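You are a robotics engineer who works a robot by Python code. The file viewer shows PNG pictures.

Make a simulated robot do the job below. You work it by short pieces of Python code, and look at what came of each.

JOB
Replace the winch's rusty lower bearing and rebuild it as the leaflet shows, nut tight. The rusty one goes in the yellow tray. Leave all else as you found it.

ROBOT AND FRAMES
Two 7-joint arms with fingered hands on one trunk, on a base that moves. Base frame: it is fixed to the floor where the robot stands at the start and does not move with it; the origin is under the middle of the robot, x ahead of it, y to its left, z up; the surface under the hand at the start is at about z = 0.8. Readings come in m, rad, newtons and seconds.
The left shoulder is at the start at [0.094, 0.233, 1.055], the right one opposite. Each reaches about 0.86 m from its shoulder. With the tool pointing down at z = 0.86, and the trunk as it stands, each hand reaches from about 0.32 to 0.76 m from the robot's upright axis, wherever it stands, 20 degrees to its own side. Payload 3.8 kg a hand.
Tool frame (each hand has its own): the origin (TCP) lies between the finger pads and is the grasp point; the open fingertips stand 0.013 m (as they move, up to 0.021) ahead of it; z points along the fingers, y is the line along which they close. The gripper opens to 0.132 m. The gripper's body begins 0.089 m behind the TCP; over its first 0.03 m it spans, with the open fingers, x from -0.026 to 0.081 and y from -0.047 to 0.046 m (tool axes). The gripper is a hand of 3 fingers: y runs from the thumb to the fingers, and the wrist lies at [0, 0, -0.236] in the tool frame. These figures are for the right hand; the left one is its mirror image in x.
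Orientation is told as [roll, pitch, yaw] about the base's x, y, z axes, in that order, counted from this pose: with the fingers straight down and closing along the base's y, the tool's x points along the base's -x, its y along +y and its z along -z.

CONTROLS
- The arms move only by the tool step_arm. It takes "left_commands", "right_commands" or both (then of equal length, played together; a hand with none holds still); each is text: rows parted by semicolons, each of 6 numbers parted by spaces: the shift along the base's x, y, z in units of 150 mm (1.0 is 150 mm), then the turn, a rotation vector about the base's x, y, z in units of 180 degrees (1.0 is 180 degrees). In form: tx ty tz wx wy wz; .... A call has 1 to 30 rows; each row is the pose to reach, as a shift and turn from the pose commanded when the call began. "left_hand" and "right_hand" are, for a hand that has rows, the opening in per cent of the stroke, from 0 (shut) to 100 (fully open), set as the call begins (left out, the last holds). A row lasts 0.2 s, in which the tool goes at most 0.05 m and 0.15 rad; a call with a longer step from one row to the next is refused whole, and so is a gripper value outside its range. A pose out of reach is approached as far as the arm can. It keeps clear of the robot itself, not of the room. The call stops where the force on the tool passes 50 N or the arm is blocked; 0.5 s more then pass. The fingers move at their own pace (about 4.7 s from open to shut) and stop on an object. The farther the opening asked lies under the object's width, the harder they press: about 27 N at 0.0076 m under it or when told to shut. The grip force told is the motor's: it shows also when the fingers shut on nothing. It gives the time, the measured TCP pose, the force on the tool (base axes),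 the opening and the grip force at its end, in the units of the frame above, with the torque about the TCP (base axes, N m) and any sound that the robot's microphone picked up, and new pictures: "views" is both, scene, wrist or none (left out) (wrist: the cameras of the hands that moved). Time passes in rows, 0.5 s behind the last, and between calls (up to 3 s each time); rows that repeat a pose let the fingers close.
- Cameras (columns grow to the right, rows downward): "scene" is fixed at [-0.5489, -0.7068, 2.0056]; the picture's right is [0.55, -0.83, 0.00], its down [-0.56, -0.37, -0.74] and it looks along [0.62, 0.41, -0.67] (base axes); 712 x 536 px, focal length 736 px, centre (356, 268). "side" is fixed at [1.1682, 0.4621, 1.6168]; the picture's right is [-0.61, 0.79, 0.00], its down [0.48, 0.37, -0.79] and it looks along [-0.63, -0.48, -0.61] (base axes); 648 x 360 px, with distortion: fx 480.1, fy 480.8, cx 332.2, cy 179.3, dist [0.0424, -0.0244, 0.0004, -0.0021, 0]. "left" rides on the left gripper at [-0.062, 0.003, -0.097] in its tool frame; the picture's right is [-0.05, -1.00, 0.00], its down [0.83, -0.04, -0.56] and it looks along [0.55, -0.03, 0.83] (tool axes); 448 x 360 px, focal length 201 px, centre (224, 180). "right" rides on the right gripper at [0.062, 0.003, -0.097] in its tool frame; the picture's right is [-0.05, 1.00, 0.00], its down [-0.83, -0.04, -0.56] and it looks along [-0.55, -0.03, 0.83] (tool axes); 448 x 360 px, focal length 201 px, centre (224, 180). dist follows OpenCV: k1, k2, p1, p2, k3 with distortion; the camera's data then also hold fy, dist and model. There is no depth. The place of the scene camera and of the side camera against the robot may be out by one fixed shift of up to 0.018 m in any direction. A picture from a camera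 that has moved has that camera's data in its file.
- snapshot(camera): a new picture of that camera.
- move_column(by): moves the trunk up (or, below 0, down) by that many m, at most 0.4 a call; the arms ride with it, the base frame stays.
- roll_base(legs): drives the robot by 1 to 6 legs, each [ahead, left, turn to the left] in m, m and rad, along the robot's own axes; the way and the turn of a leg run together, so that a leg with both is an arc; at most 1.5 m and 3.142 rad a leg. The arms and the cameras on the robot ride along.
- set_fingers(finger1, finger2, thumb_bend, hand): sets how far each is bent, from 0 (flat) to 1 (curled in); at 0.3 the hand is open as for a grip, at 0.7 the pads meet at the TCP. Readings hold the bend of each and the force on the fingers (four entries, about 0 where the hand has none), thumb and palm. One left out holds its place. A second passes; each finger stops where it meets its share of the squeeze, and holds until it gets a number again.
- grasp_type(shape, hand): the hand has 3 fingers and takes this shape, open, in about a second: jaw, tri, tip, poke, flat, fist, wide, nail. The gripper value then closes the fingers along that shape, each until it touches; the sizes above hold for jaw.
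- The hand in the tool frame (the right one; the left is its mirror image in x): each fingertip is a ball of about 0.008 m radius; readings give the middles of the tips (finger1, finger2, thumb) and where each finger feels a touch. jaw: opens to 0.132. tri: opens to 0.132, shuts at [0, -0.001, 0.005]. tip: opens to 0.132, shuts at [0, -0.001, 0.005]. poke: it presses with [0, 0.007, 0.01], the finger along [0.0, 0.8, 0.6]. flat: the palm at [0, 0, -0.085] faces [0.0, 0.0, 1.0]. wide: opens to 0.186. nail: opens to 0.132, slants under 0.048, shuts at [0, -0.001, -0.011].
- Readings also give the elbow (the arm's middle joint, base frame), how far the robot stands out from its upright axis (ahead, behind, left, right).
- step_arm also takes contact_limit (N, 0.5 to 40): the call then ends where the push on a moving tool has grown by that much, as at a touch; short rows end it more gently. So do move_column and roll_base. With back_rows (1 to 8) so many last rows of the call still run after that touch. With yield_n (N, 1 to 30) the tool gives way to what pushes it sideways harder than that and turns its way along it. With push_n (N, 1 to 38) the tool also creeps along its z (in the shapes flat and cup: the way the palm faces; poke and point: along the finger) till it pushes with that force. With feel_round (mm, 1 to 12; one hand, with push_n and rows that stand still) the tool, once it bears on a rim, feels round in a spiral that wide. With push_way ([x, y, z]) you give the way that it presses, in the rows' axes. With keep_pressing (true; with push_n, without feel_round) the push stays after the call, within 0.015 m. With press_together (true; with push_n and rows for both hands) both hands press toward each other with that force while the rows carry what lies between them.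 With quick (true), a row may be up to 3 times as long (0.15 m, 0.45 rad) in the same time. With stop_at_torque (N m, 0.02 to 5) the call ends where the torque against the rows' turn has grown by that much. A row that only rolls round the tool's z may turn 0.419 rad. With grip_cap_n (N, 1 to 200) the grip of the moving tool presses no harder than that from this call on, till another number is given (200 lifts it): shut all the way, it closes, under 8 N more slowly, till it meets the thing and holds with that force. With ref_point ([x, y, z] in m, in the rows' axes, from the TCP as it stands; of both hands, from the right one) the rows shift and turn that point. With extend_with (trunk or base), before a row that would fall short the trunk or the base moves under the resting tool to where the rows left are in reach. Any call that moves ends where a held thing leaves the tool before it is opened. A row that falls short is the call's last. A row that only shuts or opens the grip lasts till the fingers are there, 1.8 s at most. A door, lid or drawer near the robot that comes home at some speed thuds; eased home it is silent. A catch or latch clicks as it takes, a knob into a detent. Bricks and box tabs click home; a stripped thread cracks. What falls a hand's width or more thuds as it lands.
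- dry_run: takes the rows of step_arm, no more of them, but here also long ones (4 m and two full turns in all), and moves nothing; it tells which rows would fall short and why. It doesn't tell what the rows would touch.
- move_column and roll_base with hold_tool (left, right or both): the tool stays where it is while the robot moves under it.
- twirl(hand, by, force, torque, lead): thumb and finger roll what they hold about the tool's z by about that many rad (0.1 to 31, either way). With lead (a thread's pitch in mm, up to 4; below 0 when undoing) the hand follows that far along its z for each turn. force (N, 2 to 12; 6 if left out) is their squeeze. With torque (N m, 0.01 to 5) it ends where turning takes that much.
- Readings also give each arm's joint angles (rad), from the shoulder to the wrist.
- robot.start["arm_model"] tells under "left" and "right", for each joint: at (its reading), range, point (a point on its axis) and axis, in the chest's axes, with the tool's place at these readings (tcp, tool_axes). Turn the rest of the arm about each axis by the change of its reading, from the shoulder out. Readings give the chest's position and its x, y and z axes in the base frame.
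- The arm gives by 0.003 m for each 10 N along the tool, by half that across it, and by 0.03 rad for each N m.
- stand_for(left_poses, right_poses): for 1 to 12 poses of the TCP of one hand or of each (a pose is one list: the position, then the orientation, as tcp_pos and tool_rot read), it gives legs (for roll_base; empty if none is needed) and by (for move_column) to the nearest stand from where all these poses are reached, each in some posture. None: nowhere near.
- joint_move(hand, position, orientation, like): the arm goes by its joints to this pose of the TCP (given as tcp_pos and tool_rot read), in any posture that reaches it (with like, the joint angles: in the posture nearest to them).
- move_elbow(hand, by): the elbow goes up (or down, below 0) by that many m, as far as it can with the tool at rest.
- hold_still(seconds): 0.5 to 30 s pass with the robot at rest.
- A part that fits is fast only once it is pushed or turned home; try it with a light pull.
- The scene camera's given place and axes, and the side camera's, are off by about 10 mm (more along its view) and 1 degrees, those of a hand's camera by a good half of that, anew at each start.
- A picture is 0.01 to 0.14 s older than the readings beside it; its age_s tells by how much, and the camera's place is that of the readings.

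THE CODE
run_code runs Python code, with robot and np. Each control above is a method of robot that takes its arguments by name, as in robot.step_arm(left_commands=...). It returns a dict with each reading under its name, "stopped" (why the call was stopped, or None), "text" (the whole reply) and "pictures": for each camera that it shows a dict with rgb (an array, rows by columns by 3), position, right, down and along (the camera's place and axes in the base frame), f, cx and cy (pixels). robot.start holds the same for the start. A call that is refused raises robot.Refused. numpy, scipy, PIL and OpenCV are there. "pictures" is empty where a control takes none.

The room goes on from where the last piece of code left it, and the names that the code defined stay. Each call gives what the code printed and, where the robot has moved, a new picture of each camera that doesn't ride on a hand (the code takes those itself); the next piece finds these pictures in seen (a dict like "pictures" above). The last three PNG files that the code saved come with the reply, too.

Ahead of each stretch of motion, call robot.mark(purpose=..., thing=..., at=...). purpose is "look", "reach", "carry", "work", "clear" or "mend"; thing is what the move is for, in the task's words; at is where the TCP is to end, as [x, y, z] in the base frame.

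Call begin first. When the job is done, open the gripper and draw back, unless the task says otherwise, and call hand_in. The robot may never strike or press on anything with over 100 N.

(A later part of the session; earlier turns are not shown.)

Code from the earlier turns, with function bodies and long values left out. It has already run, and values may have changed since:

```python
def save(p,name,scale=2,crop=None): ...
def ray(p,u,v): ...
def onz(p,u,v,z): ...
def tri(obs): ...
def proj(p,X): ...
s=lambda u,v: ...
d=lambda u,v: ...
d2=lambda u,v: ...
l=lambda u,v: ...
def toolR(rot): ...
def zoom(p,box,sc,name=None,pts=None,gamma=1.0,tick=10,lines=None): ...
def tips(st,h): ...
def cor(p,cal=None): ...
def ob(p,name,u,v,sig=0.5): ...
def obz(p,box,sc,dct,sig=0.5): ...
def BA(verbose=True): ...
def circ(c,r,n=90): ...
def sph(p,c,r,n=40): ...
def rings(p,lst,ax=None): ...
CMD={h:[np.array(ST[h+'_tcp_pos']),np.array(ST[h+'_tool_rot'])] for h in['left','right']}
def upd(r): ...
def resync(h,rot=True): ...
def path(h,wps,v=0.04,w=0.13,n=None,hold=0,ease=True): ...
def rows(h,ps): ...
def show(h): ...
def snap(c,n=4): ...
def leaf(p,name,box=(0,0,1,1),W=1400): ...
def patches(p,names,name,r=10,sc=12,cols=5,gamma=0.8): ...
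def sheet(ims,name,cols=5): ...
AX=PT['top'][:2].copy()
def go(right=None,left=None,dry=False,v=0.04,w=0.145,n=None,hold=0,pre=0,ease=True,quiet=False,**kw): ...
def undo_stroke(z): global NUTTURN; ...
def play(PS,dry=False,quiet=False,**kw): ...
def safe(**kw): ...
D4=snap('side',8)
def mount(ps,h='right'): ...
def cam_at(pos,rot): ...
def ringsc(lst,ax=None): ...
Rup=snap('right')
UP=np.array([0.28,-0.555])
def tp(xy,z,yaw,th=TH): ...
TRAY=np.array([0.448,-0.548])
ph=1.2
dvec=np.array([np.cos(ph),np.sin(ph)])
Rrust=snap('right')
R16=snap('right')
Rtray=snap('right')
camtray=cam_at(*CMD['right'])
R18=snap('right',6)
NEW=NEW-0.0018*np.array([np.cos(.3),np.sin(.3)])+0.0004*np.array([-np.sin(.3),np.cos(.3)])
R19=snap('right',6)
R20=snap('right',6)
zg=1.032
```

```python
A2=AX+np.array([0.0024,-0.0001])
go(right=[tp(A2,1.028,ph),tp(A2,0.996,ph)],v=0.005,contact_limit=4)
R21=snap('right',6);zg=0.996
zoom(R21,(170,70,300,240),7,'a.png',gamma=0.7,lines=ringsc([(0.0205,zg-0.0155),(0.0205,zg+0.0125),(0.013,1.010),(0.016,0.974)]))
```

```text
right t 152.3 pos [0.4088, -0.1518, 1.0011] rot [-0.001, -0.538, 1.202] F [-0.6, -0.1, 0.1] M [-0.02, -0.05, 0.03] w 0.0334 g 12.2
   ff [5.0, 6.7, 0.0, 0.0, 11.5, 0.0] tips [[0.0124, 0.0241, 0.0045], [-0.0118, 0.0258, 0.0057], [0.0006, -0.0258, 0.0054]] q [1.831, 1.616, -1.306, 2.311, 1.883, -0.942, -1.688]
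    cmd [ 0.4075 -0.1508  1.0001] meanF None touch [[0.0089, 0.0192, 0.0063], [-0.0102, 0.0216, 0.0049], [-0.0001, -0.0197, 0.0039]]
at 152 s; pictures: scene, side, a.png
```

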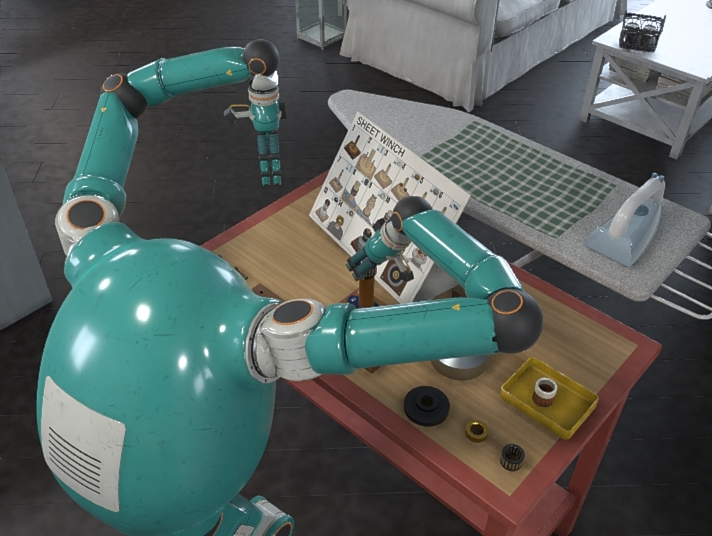

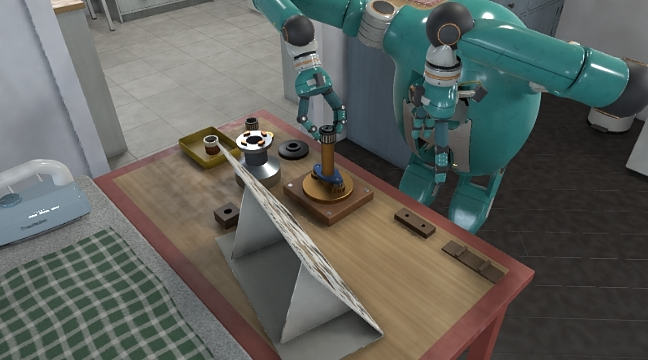

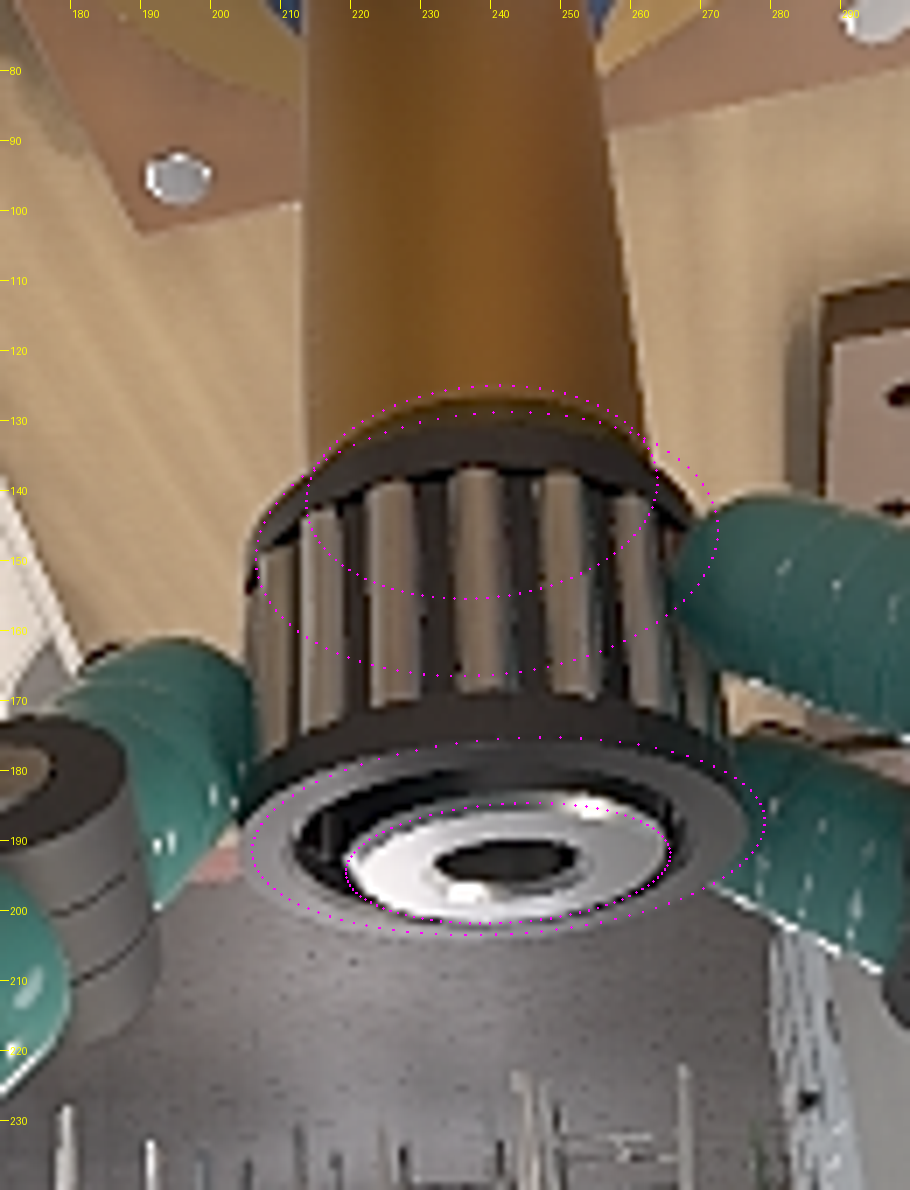

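```python
A2=AX+np.array([0.0014,0.0004])
go(right=[tp(A2,0.992,ph),tp(A2,0.893,ph)],v=0.0045,contact_limit=6)
R22=snap('right',6)
sheet([zoom(R22,(150,70,330,300),4,gamma=0.7,tick=20,lines=ringsc([(0.0205,0.880),(0.0205,0.908),(0.016,0.974)])),zoom(Rrust,(150,70,330,300),4,gamma=0.7,tick=20)],'a.png')
```

```text
right t 157.8 pos [0.4062, -0.1521, 0.9] rot [-0.003, -0.538, 1.202] F [-0.6, -1.5, 0.1] M [-0.03, -0.02, -0.01] w 0.0333 g 11.5
   ff [5.4, 7.0, 0.0, 0.0, 12.2, 0.0] tips [[0.0124, 0.0241, 0.0045], [-0.0118, 0.0258, 0.0057], [0.0006, -0.0258, 0.0054]] q [1.648, 1.545, -1.45, 2.332, 1.569, -0.742, -1.62]
    cmd [ 0.4065 -0.1503  0.9   ] meanF None touch [[0.0093, 0.0188, 0.0057], [-0.0098, 0.0195, 0.0052], [-0.0003, -0.0207, 0.0039]]
STOPPED stopped in row 24 (right hand): the force on the tool changed by as much as was asked; the commanded pose now lies on the row's line, as far along as the tool got
at 158 s; pictures: scene, side, a.png
```

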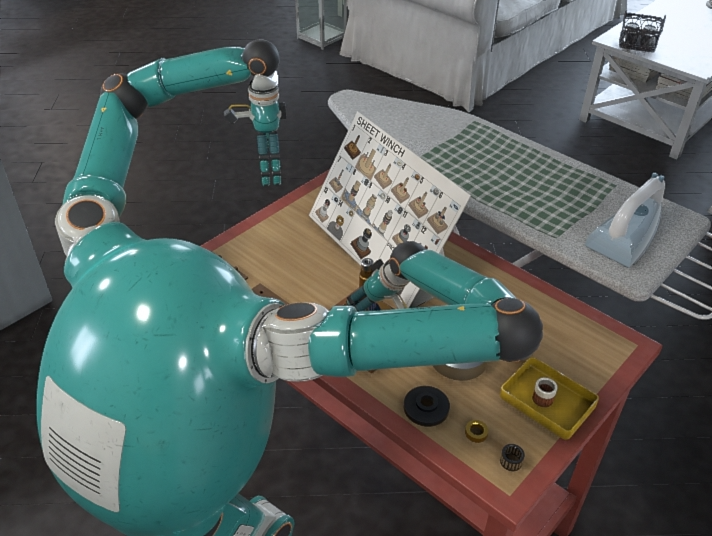

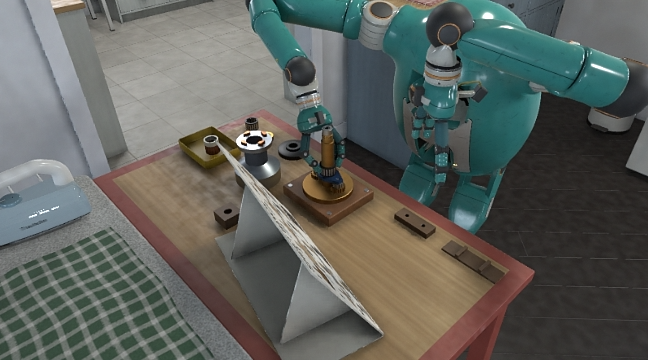

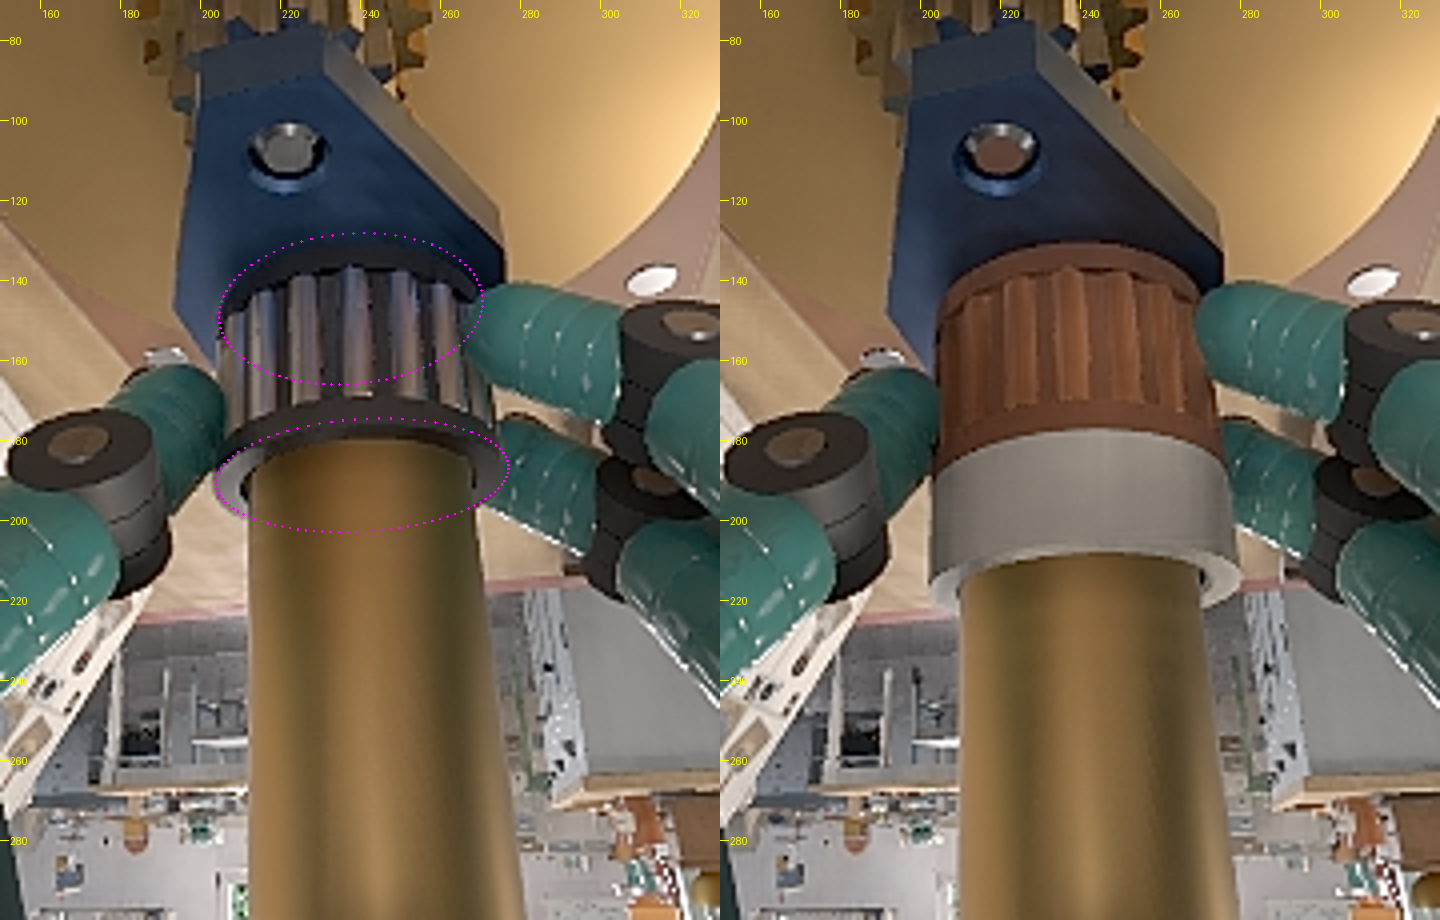

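```python
robot.mark(purpose='clear',thing='new bearing',at=list(tp(AX-0.07*dvec,0.985,ph)[0]))
go(right=[(None,None)],right_hand=44,quiet=True)
R23=snap('right',4);l23=ringsc([(0.0205,0.880),(0.0205,0.908)])
robot.mark(purpose='reach',thing='spacer',at=[*TRAY,0.845])
safe(right=[tp(AX,0.94,ph),tp(AX-0.07*dvec,0.995,ph),tp([0.43,-0.48],0.98,1.0,0.1),([*TRAY,0.92],0.9),([*TRAY,0.865],0.9)],v=0.04)
R24=snap('right',6)
sheet([zoom(R23,(170,100,300,230),6,gamma=0.7,lines=l23),zoom(R24,(170,90,300,220),6,gamma=0.8,lines=ringsc([(0.0205,0.8035),(0.0205,0.8315),(0.0205,0.8455)],TRAY))],'a.png')
```

```text
15 every row is in reach
right t 162.6 pos [0.4487, -0.548, 0.8656] rot [-0.002, -0.005, 0.898] F [0.0, -0.1, 0.8] M [0.02, -0.01, 0.02] w 0.0581 g 0.2
   ff [0.1, 0.0, 0.0, 0.0, 0.0, 0.0] tips [[0.0121, 0.0375, 0.0052], [-0.0113, 0.0374, 0.0052], [-0.0001, -0.038, 0.0041]] q [1.538, 1.737, -1.539, 1.501, 1.847, -1.206, -2.405]
    cmd [ 0.448 -0.548  0.865] meanF None touch None
at 163 s; pictures: scene, side, a.png
```

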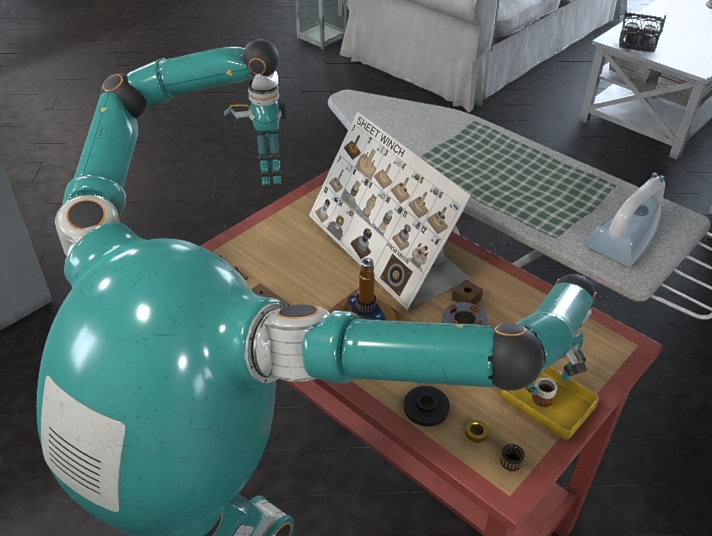

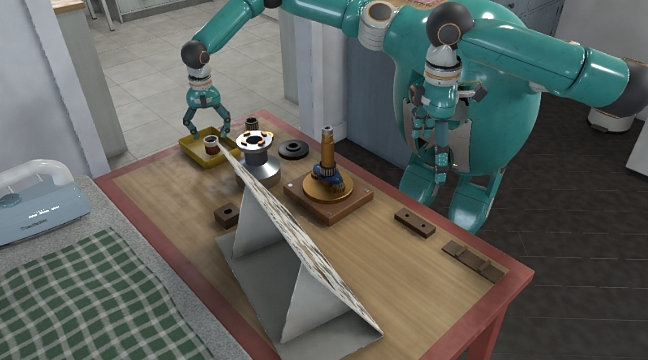

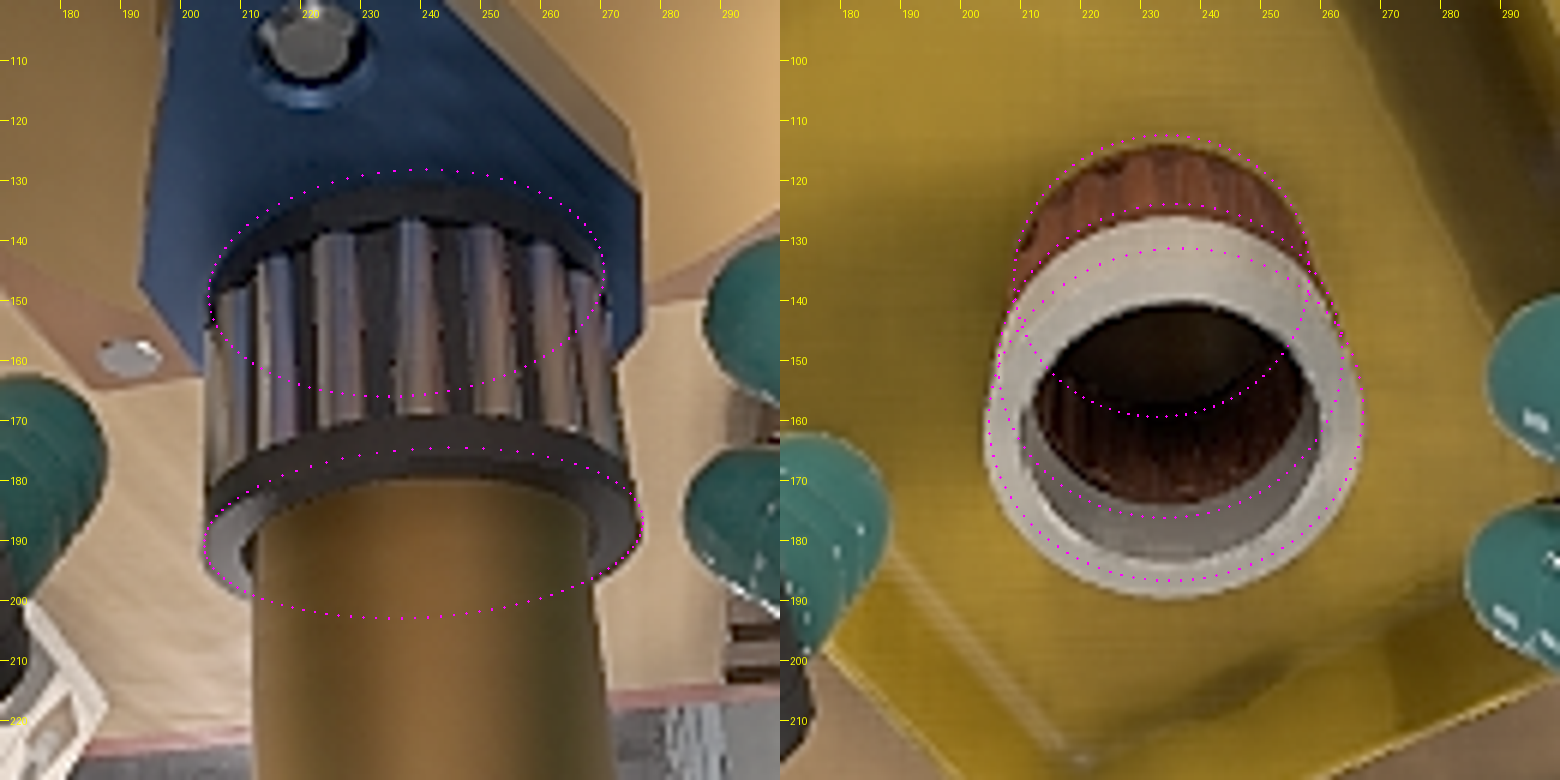

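```python
SP=TRAY+0.0013*np.array([np.cos(.9),np.sin(.9)])
go(right=[([*SP,0.8455],0.9)],v=0.01,right_hand=40,quiet=True)
go(right=[(None,None)],right_hand=0,grip_cap_n=10,hold=1)
Rsp=snap('right');lsp=ringsc([(0.0205,0.8315),(0.0205,0.8455)],SP)
robot.mark(purpose='carry',thing='spacer',at=[*AX,0.926])
safe(right=[([*SP,0.91],0.9),([0.44,-0.47,0.995],1.0),([0.415,-0.22,1.05],1.2),([*AX,1.045],1.2),([*AX,1.031],1.2)],v=0.035)
R25=snap('right',6);zc=1.031
sheet([zoom(Rsp,(170,90,300,230),6,gamma=0.8,lines=lsp),zoom(R25,(170,90,300,230),6,gamma=0.8,lines=ringsc([(0.0205,zc-0.014),(0.0205,zc),(0.013,1.010),(0.016,0.974)]))],'a.png')
```

```text
right t 165.2 pos [0.4511, -0.5468, 0.8451] rot [-0.004, -0.005, 0.898] F [-0.1, -0.1, 0.1] M [0.01, -0.03, -0.01] w 0.0348 g 7.0
   ff [3.3, 2.5, 0.1, 0.0, 5.6, 0.0] tips [[0.0122, 0.0258, 0.0046], [-0.0124, 0.0253, 0.0051], [0.0002, -0.0274, 0.0043]] q [1.503, 1.709, -1.546, 1.489, 1.841, -1.161, -2.402]
    cmd [ 0.4488 -0.547   0.8455] meanF [-0.01, -0.18, 0.2] touch [[0.0093, 0.0208, 0.0052], [-0.0085, 0.0202, 0.0047], [0.0013, -0.0195, 0.0045]]
16 every row is in reach
right t 168.8 pos [0.4051, -0.1498, 1.029] rot [0.005, -0.001, 1.201] F [-0.3, -1.0, 0.5] M [0.02, -0.06, -0.01] w 0.0347 g 7.0
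   ff [3.8, 2.4, 0.0, 0.0, 6.1, 0.0] tips [[0.0118, 0.0254, 0.0051], [-0.0119, 0.0246, 0.0045], [0.0002, -0.0274, 0.0043]] q [2.047, 1.215, -1.281, 2.065, 1.93, -1.606, -1.452]
    cmd [ 0.406  -0.1484  1.031 ] meanF None touch [[0.009, 0.0199, 0.0041], [-0.0077, 0.0195, 0.0055], [0.0009, -0.0203, 0.0035]]
at 169 s; pictures: scene, side, a.png
```

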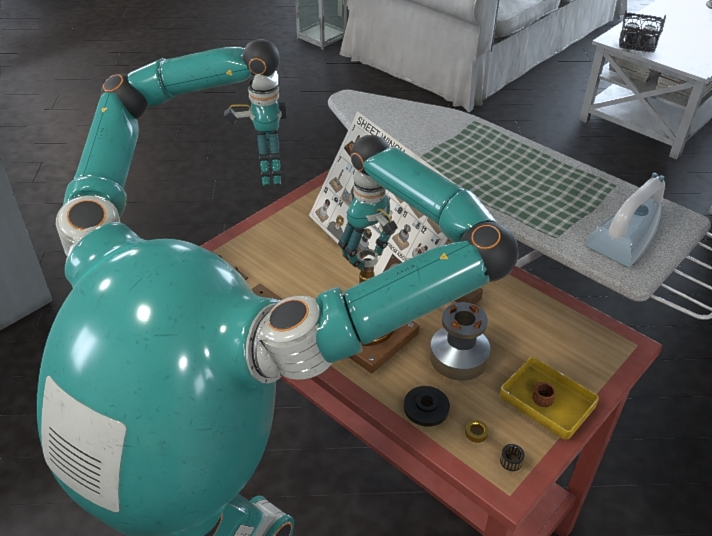

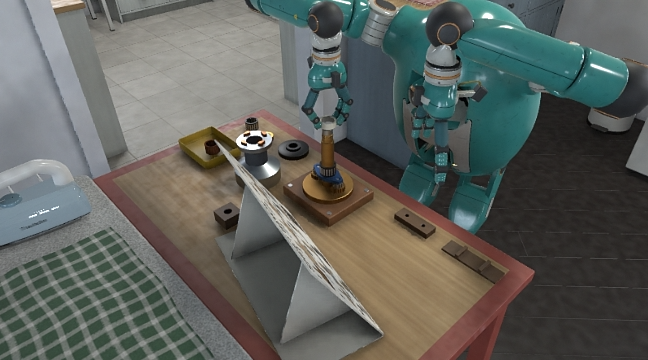

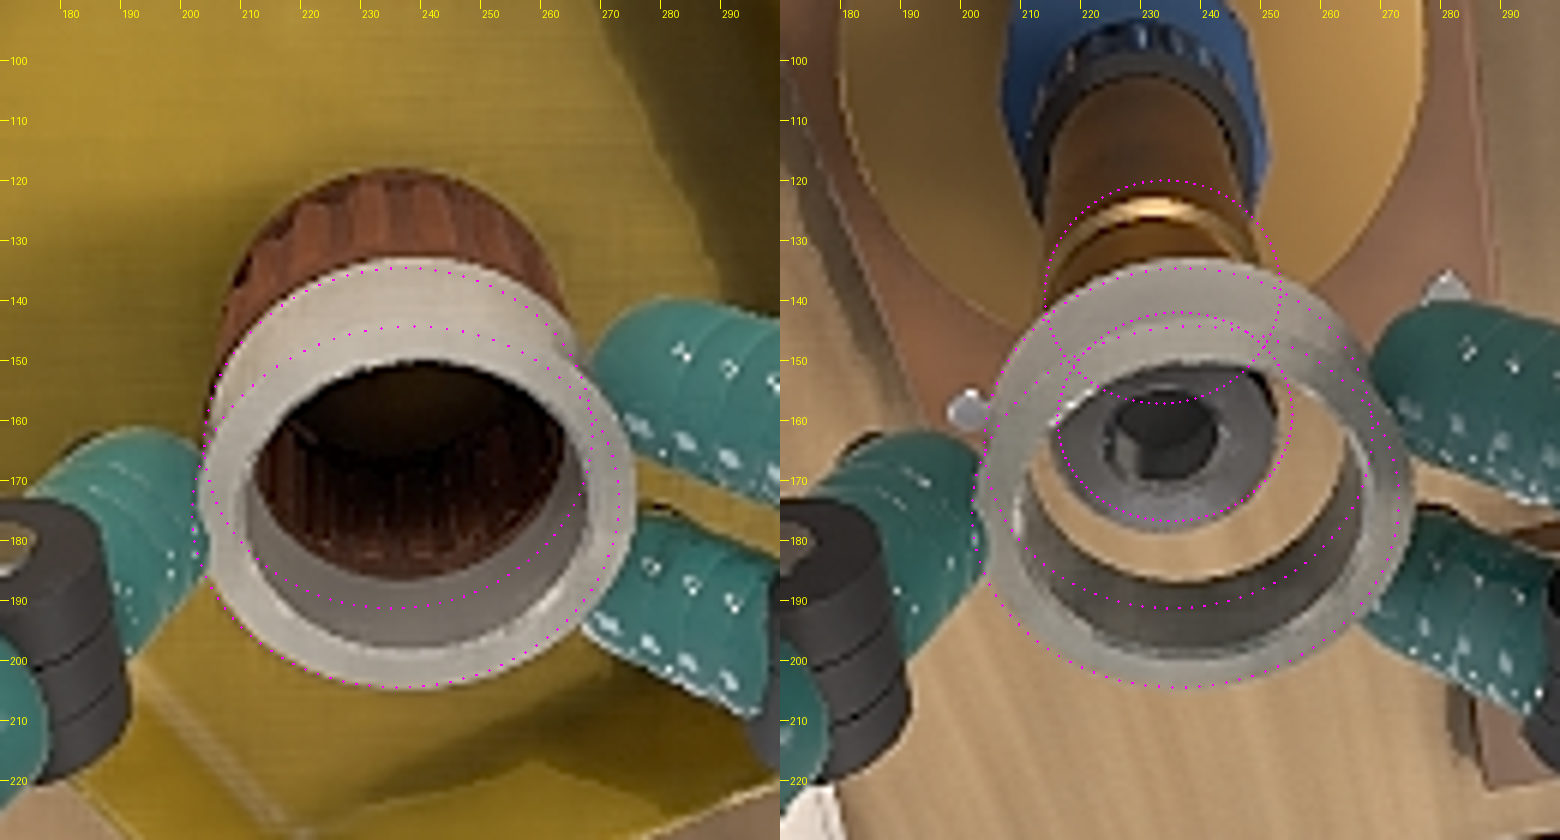

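```python
A2=AX+np.array([0.0016,0.0005])
go(right=[([*A2,1.026],1.2),([*A2,0.928],1.2)],v=0.0045,contact_limit=3)
R26=snap('right',6);zc=CMD['right'][0][2]
zoom(R26,(160,90,320,260),6,'a.png',gamma=0.8,lines=ringsc([(0.0205,0.88),(0.0205,0.908),(0.0205,zc),(0.016,0.974)]))
D2=snap('side',6);zoom(D2,(285,100,375,200),10,'b.png',gamma=.7)
```

```text
right t 174.1 pos [0.4086, -0.1475, 0.9272] rot [0.005, -0.003, 1.201] F [-0.8, -0.5, -0.5] M [-0.03, 0.02, 0.0] w 0.0355 g 9.8
   ff [4.8, 4.1, 0.1, 0.0, 8.3, 0.0] tips [[0.0118, 0.0254, 0.0051], [-0.0119, 0.0246, 0.0045], [0.0, -0.0258, 0.0042]] q [1.868, 1.171, -1.386, 2.128, 1.703, -1.44, -1.412]
    cmd [ 0.4076 -0.1479  0.928 ] meanF None touch [[0.0092, 0.0205, 0.0041], [-0.0076, 0.0193, 0.0044], [0.0011, -0.0206, 0.0045]]
at 174 s; pictures: scene, side, a.png, b.png
```

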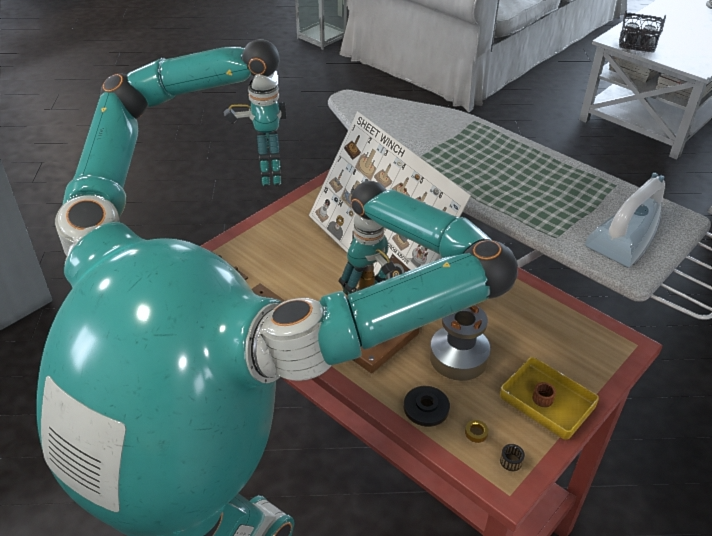

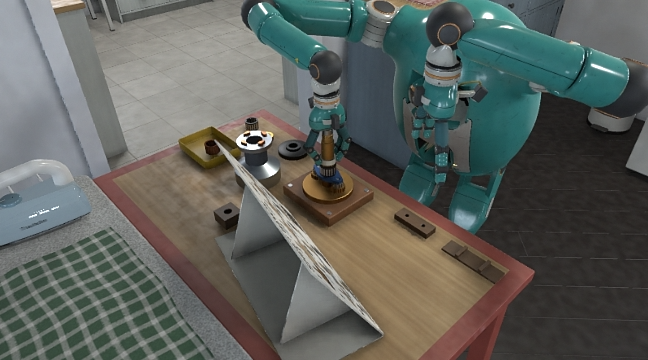

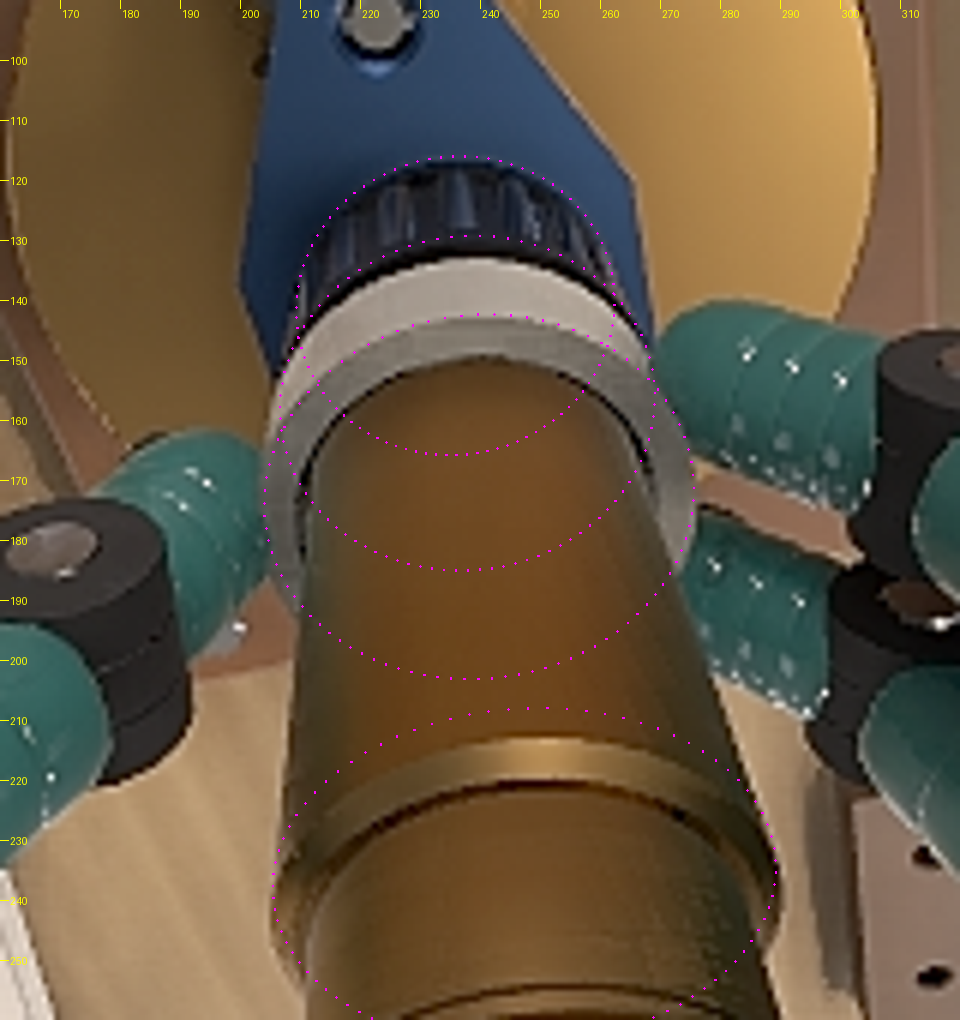

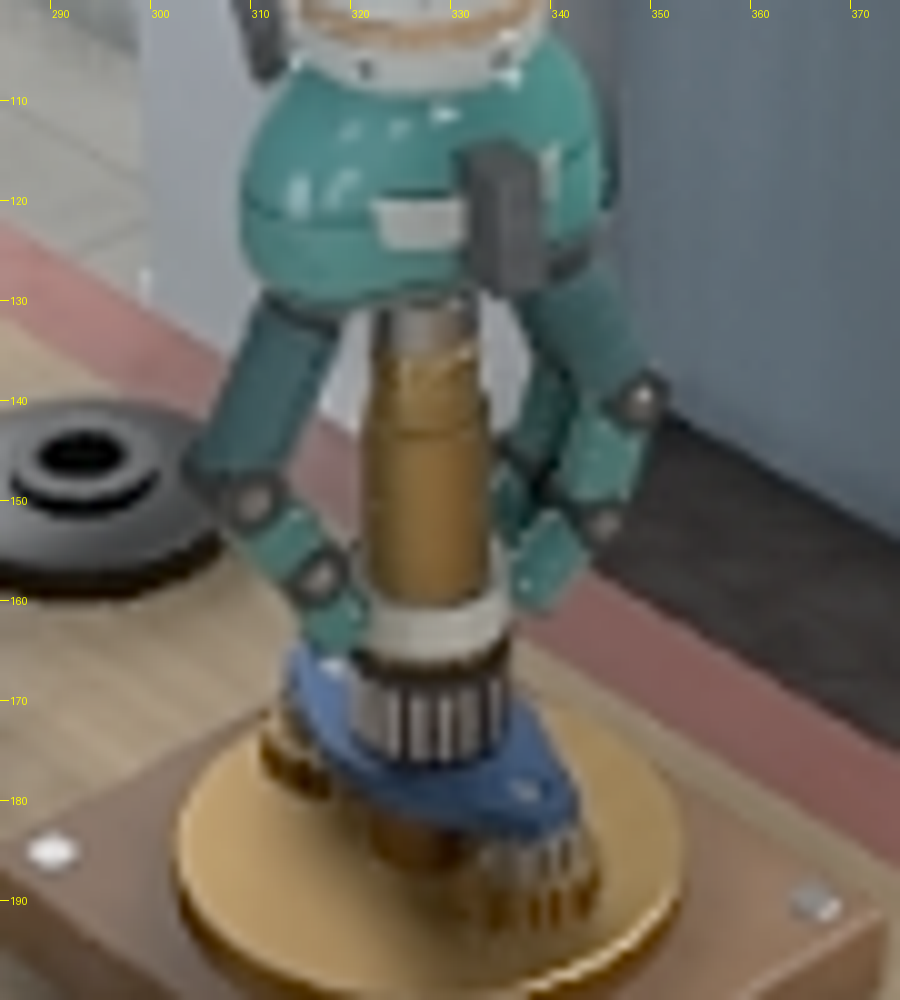

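```python
robot.mark(purpose='clear',thing='spacer',at=[*AX,1.04])
go(right=[(None,None)],right_hand=43,quiet=True)
R27=snap('right',4);l27=ringsc([(0.0205,0.880),(0.0205,0.908),(0.0205,0.922)])
robot.mark(purpose='reach',thing='upper bearing',at=[*UP,0.82])
safe(right=[([*A2,0.96],1.2),([*(A2-0.06*dvec),0.995],1.2),([0.335,-0.35,0.985],1.2),([0.29,-0.52,0.92],1.2),([*UP,0.875],1.2),([*UP,0.845],1.2)],v=0.04)
R28=snap('right',6)
sheet([zoom(R27,(170,100,300,230),6,gamma=0.7,lines=l27),zoom(R28,(170,90,300,220),6,gamma=0.7,lines=ringsc([(0.0205,0.80),(0.0205,0.828)],UP))],'a.png')
D2=snap('side',6);sheet([zoom(D2,(297,120,357,210),9,gamma=.7),zoom(D4,(297,120,357,210),9,gamma=.7)],'b.png')
```

```text
15 every row is in reach
right t 178.7 pos [0.2816, -0.5544, 0.8433] rot [-0.001, -0.002, 1.201] F [-0.2, 0.4, 0.3] M [0.04, 0.01, -0.02] w 0.056 g 0.0
   ff [0.1, 0.0, 0.0, 0.0, 0.0, 0.0] tips [[0.0126, 0.0361, 0.0043], [-0.0123, 0.0363, 0.005], [-0.0004, -0.0368, 0.004]] q [1.566, 2.171, -1.82, 1.984, 1.756, -0.972, -2.714]
    cmd [ 0.28  -0.555  0.845] meanF None touch None
at 179 s; pictures: scene, side, a.png, b.png
```

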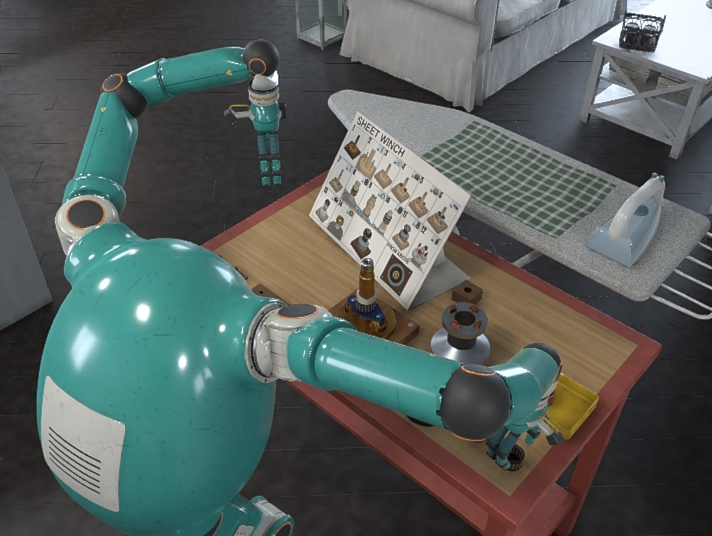

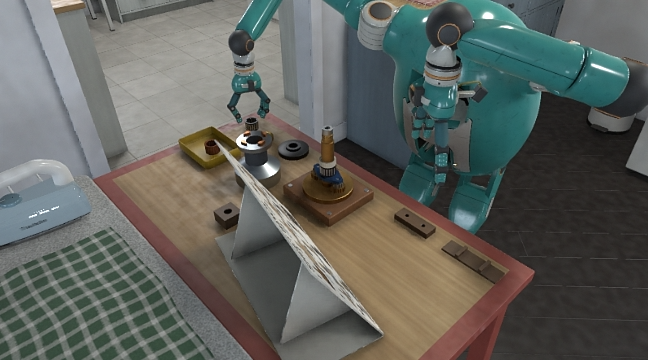

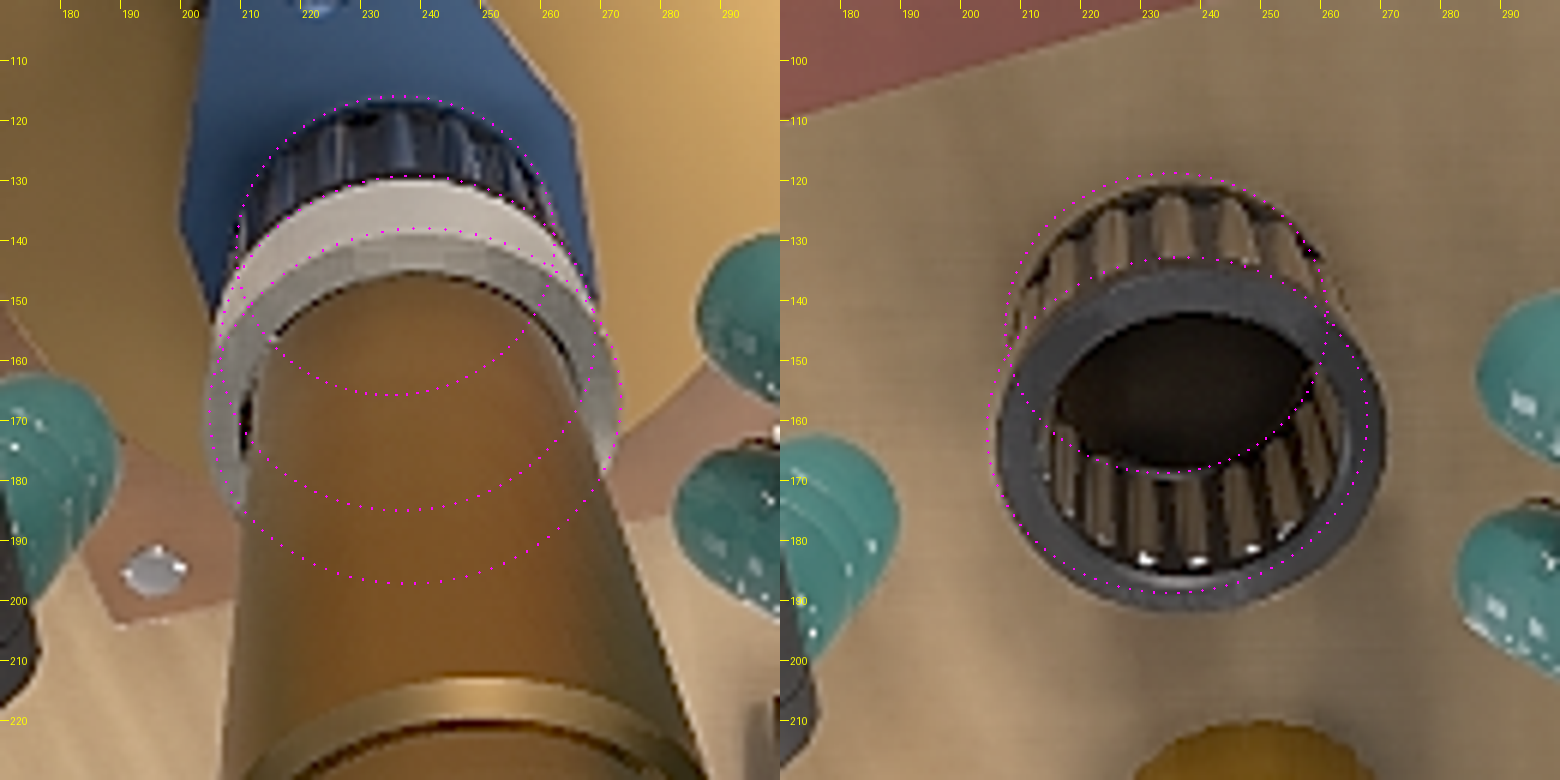

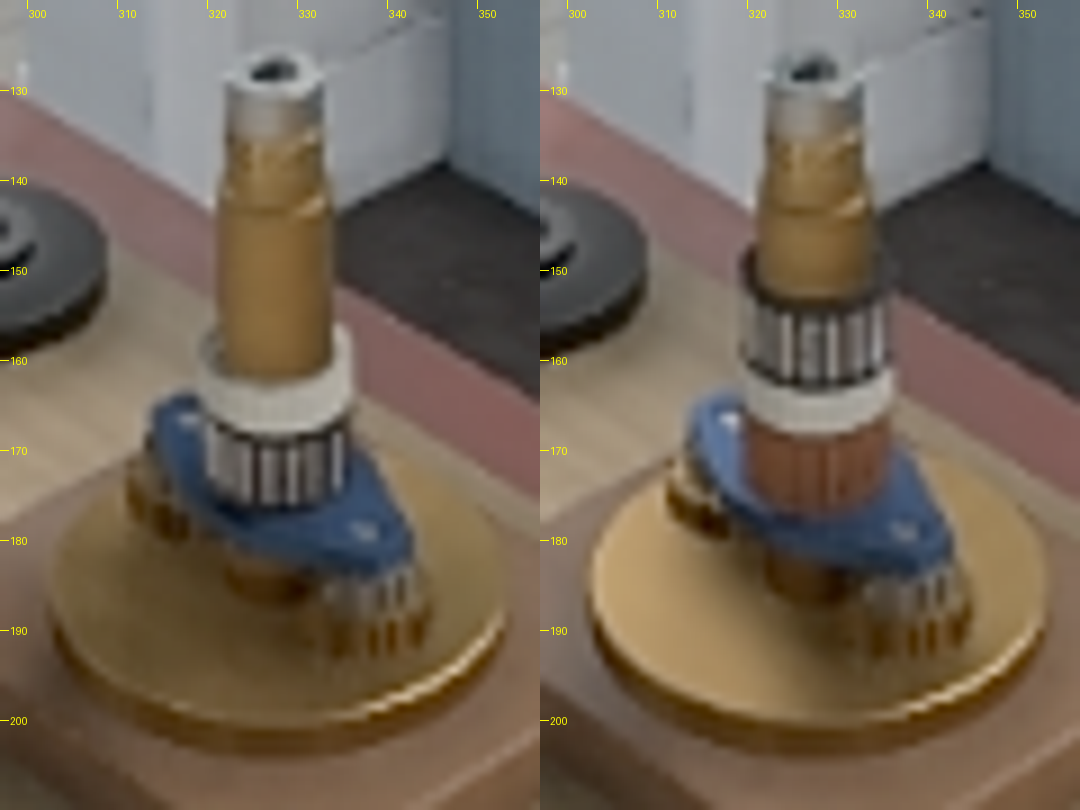

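```python
yv=np.array([-np.sin(ph),np.cos(ph)])
UP2=UP+0.001*yv+0.001*dvec
go(right=[([*UP2,0.820],1.2)],v=0.012,right_hand=39,quiet=True)
go(right=[(None,None)],right_hand=0,grip_cap_n=12,hold=1)
robot.mark(purpose='carry',thing='upper bearing',at=[*AX,0.941])
safe(right=[([*UP2,0.88],1.2),([0.30,-0.49,0.965],1.2),([0.385,-0.22,1.055],1.2),([*A2,1.052],1.2),([*A2,1.037],1.2)],v=0.035)
R29=snap('right',6);zc=1.037
zoom(R29,(170,90,300,230),7,'a.png',gamma=0.7,lines=ringsc([(0.0205,zc-0.019),(0.0205,zc+0.009),(0.013,1.010),(0.016,0.974)]))
```

```text
right t 181.6 pos [0.2811, -0.5541, 0.8208] rot [-0.003, -0.002, 1.201] F [0.1, -0.3, 0.1] M [0.01, 0.02, -0.01] w 0.0357 g 10.1
   ff [4.1, 4.1, 0.1, 0.0, 8.2, 0.1] tips [[0.0122, 0.0251, 0.0057], [-0.0119, 0.0256, 0.0052], [-0.0005, -0.0261, 0.0036]] q [1.531, 2.129, -1.861, 1.981, 1.73, -0.892, -2.688]
    cmd [ 0.2794 -0.5537  0.82  ] meanF [0.09, -0.25, -0.19] touch [[0.0084, 0.0205, 0.0052], [-0.009, 0.0191, 0.0051], [0.0001, -0.0186, 0.0041]]
17 every row is in reach
right t 185.4 pos [0.4074, -0.1487, 1.0373] rot [-0.003, 0.0, 1.199] F [-0.6, 0.2, -0.5] M [0.01, -0.01, 0.01] w 0.0348 g 12.0
   ff [5.6, 5.6, 0.0, 0.0, 11.2, 0.1] tips [[0.0122, 0.0251, 0.0057], [-0.0119, 0.0256, 0.0052], [-0.0005, -0.0261, 0.0036]] q [2.03, 1.203, -1.236, 2.047, 1.929, -1.642, -1.447]
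    cmd [ 0.4076 -0.1479  1.037 ] meanF None touch [[0.0094, 0.0201, 0.0047], [-0.0088, 0.0191, 0.005], [-0.0001, -0.019, 0.0035]]
at 185 s; pictures: scene, side, a.png
```

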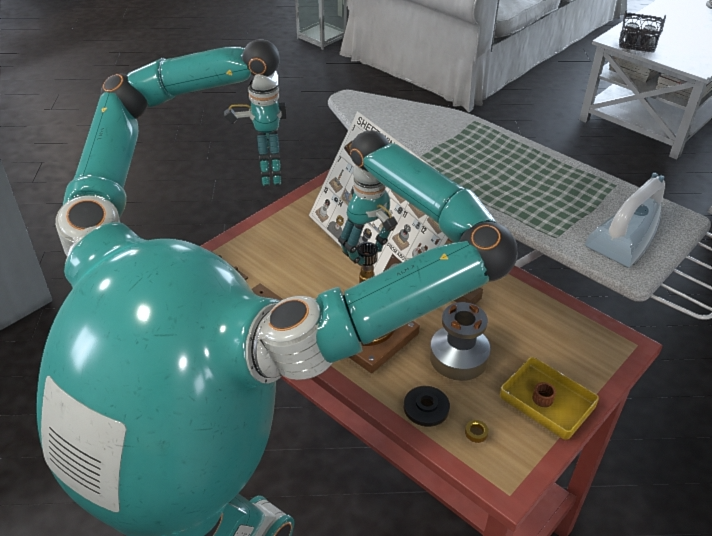

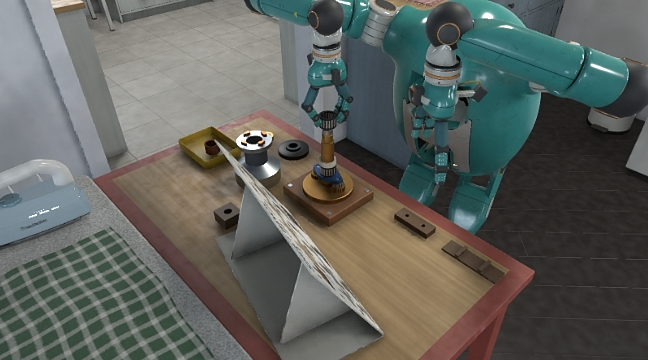

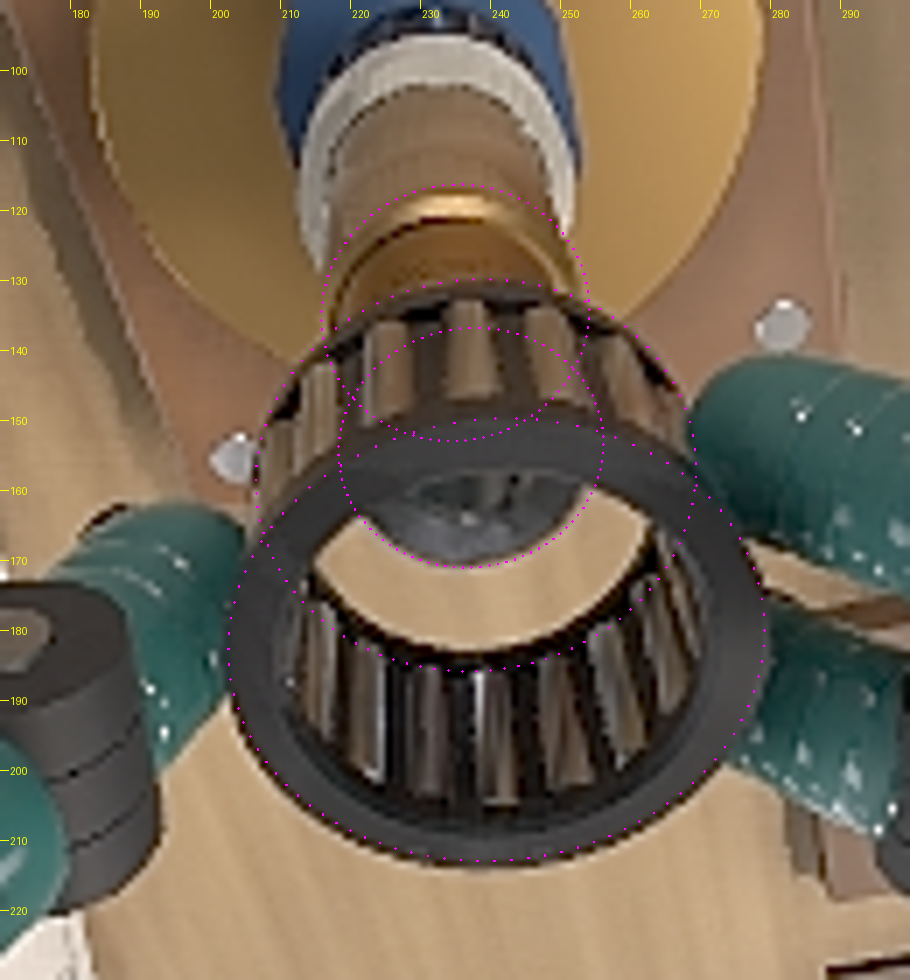

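```python
A3=AX+np.array([0.0012,0.0004])
go(right=[([*A3,0.99],1.2),([*A3,0.937],1.2)],v=0.0045,contact_limit=6)
R30=snap('right',6)
sheet([zoom(R30,(170,90,300,230),6,gamma=0.7,lines=ringsc([(0.0205,0.88),(0.0205,0.908),(0.0205,0.922),(0.0205,0.95)])),zoom(Rup,(170,90,300,230),6,gamma=0.7)],'a.png')
```

```text
right t 191.1 pos [0.4083, -0.148, 0.9412] rot [-0.003, -0.002, 1.201] F [-0.3, -0.6, 2.8] M [0.03, 0.01, 0.02] w 0.0348 g 12.6
   ff [6.2, 5.2, 0.1, 0.0, 11.7, 0.0] tips [[0.0122, 0.0251, 0.0057], [-0.0119, 0.0256, 0.0052], [-0.0005, -0.0261, 0.0036]] q [1.852, 1.173, -1.325, 2.129, 1.717, -1.487, -1.407]
    cmd [ 0.4072 -0.148   0.9412] meanF None touch [[0.009, 0.0202, 0.0048], [-0.0097, 0.0196, 0.0045], [-0.0006, -0.0188, 0.004]]
STOPPED stopped in row 24 (right hand): the force on the tool changed by as much as was asked; the commanded pose now lies on the row's line, as far along as the tool got
at 191 s; pictures: scene, side, a.png
```

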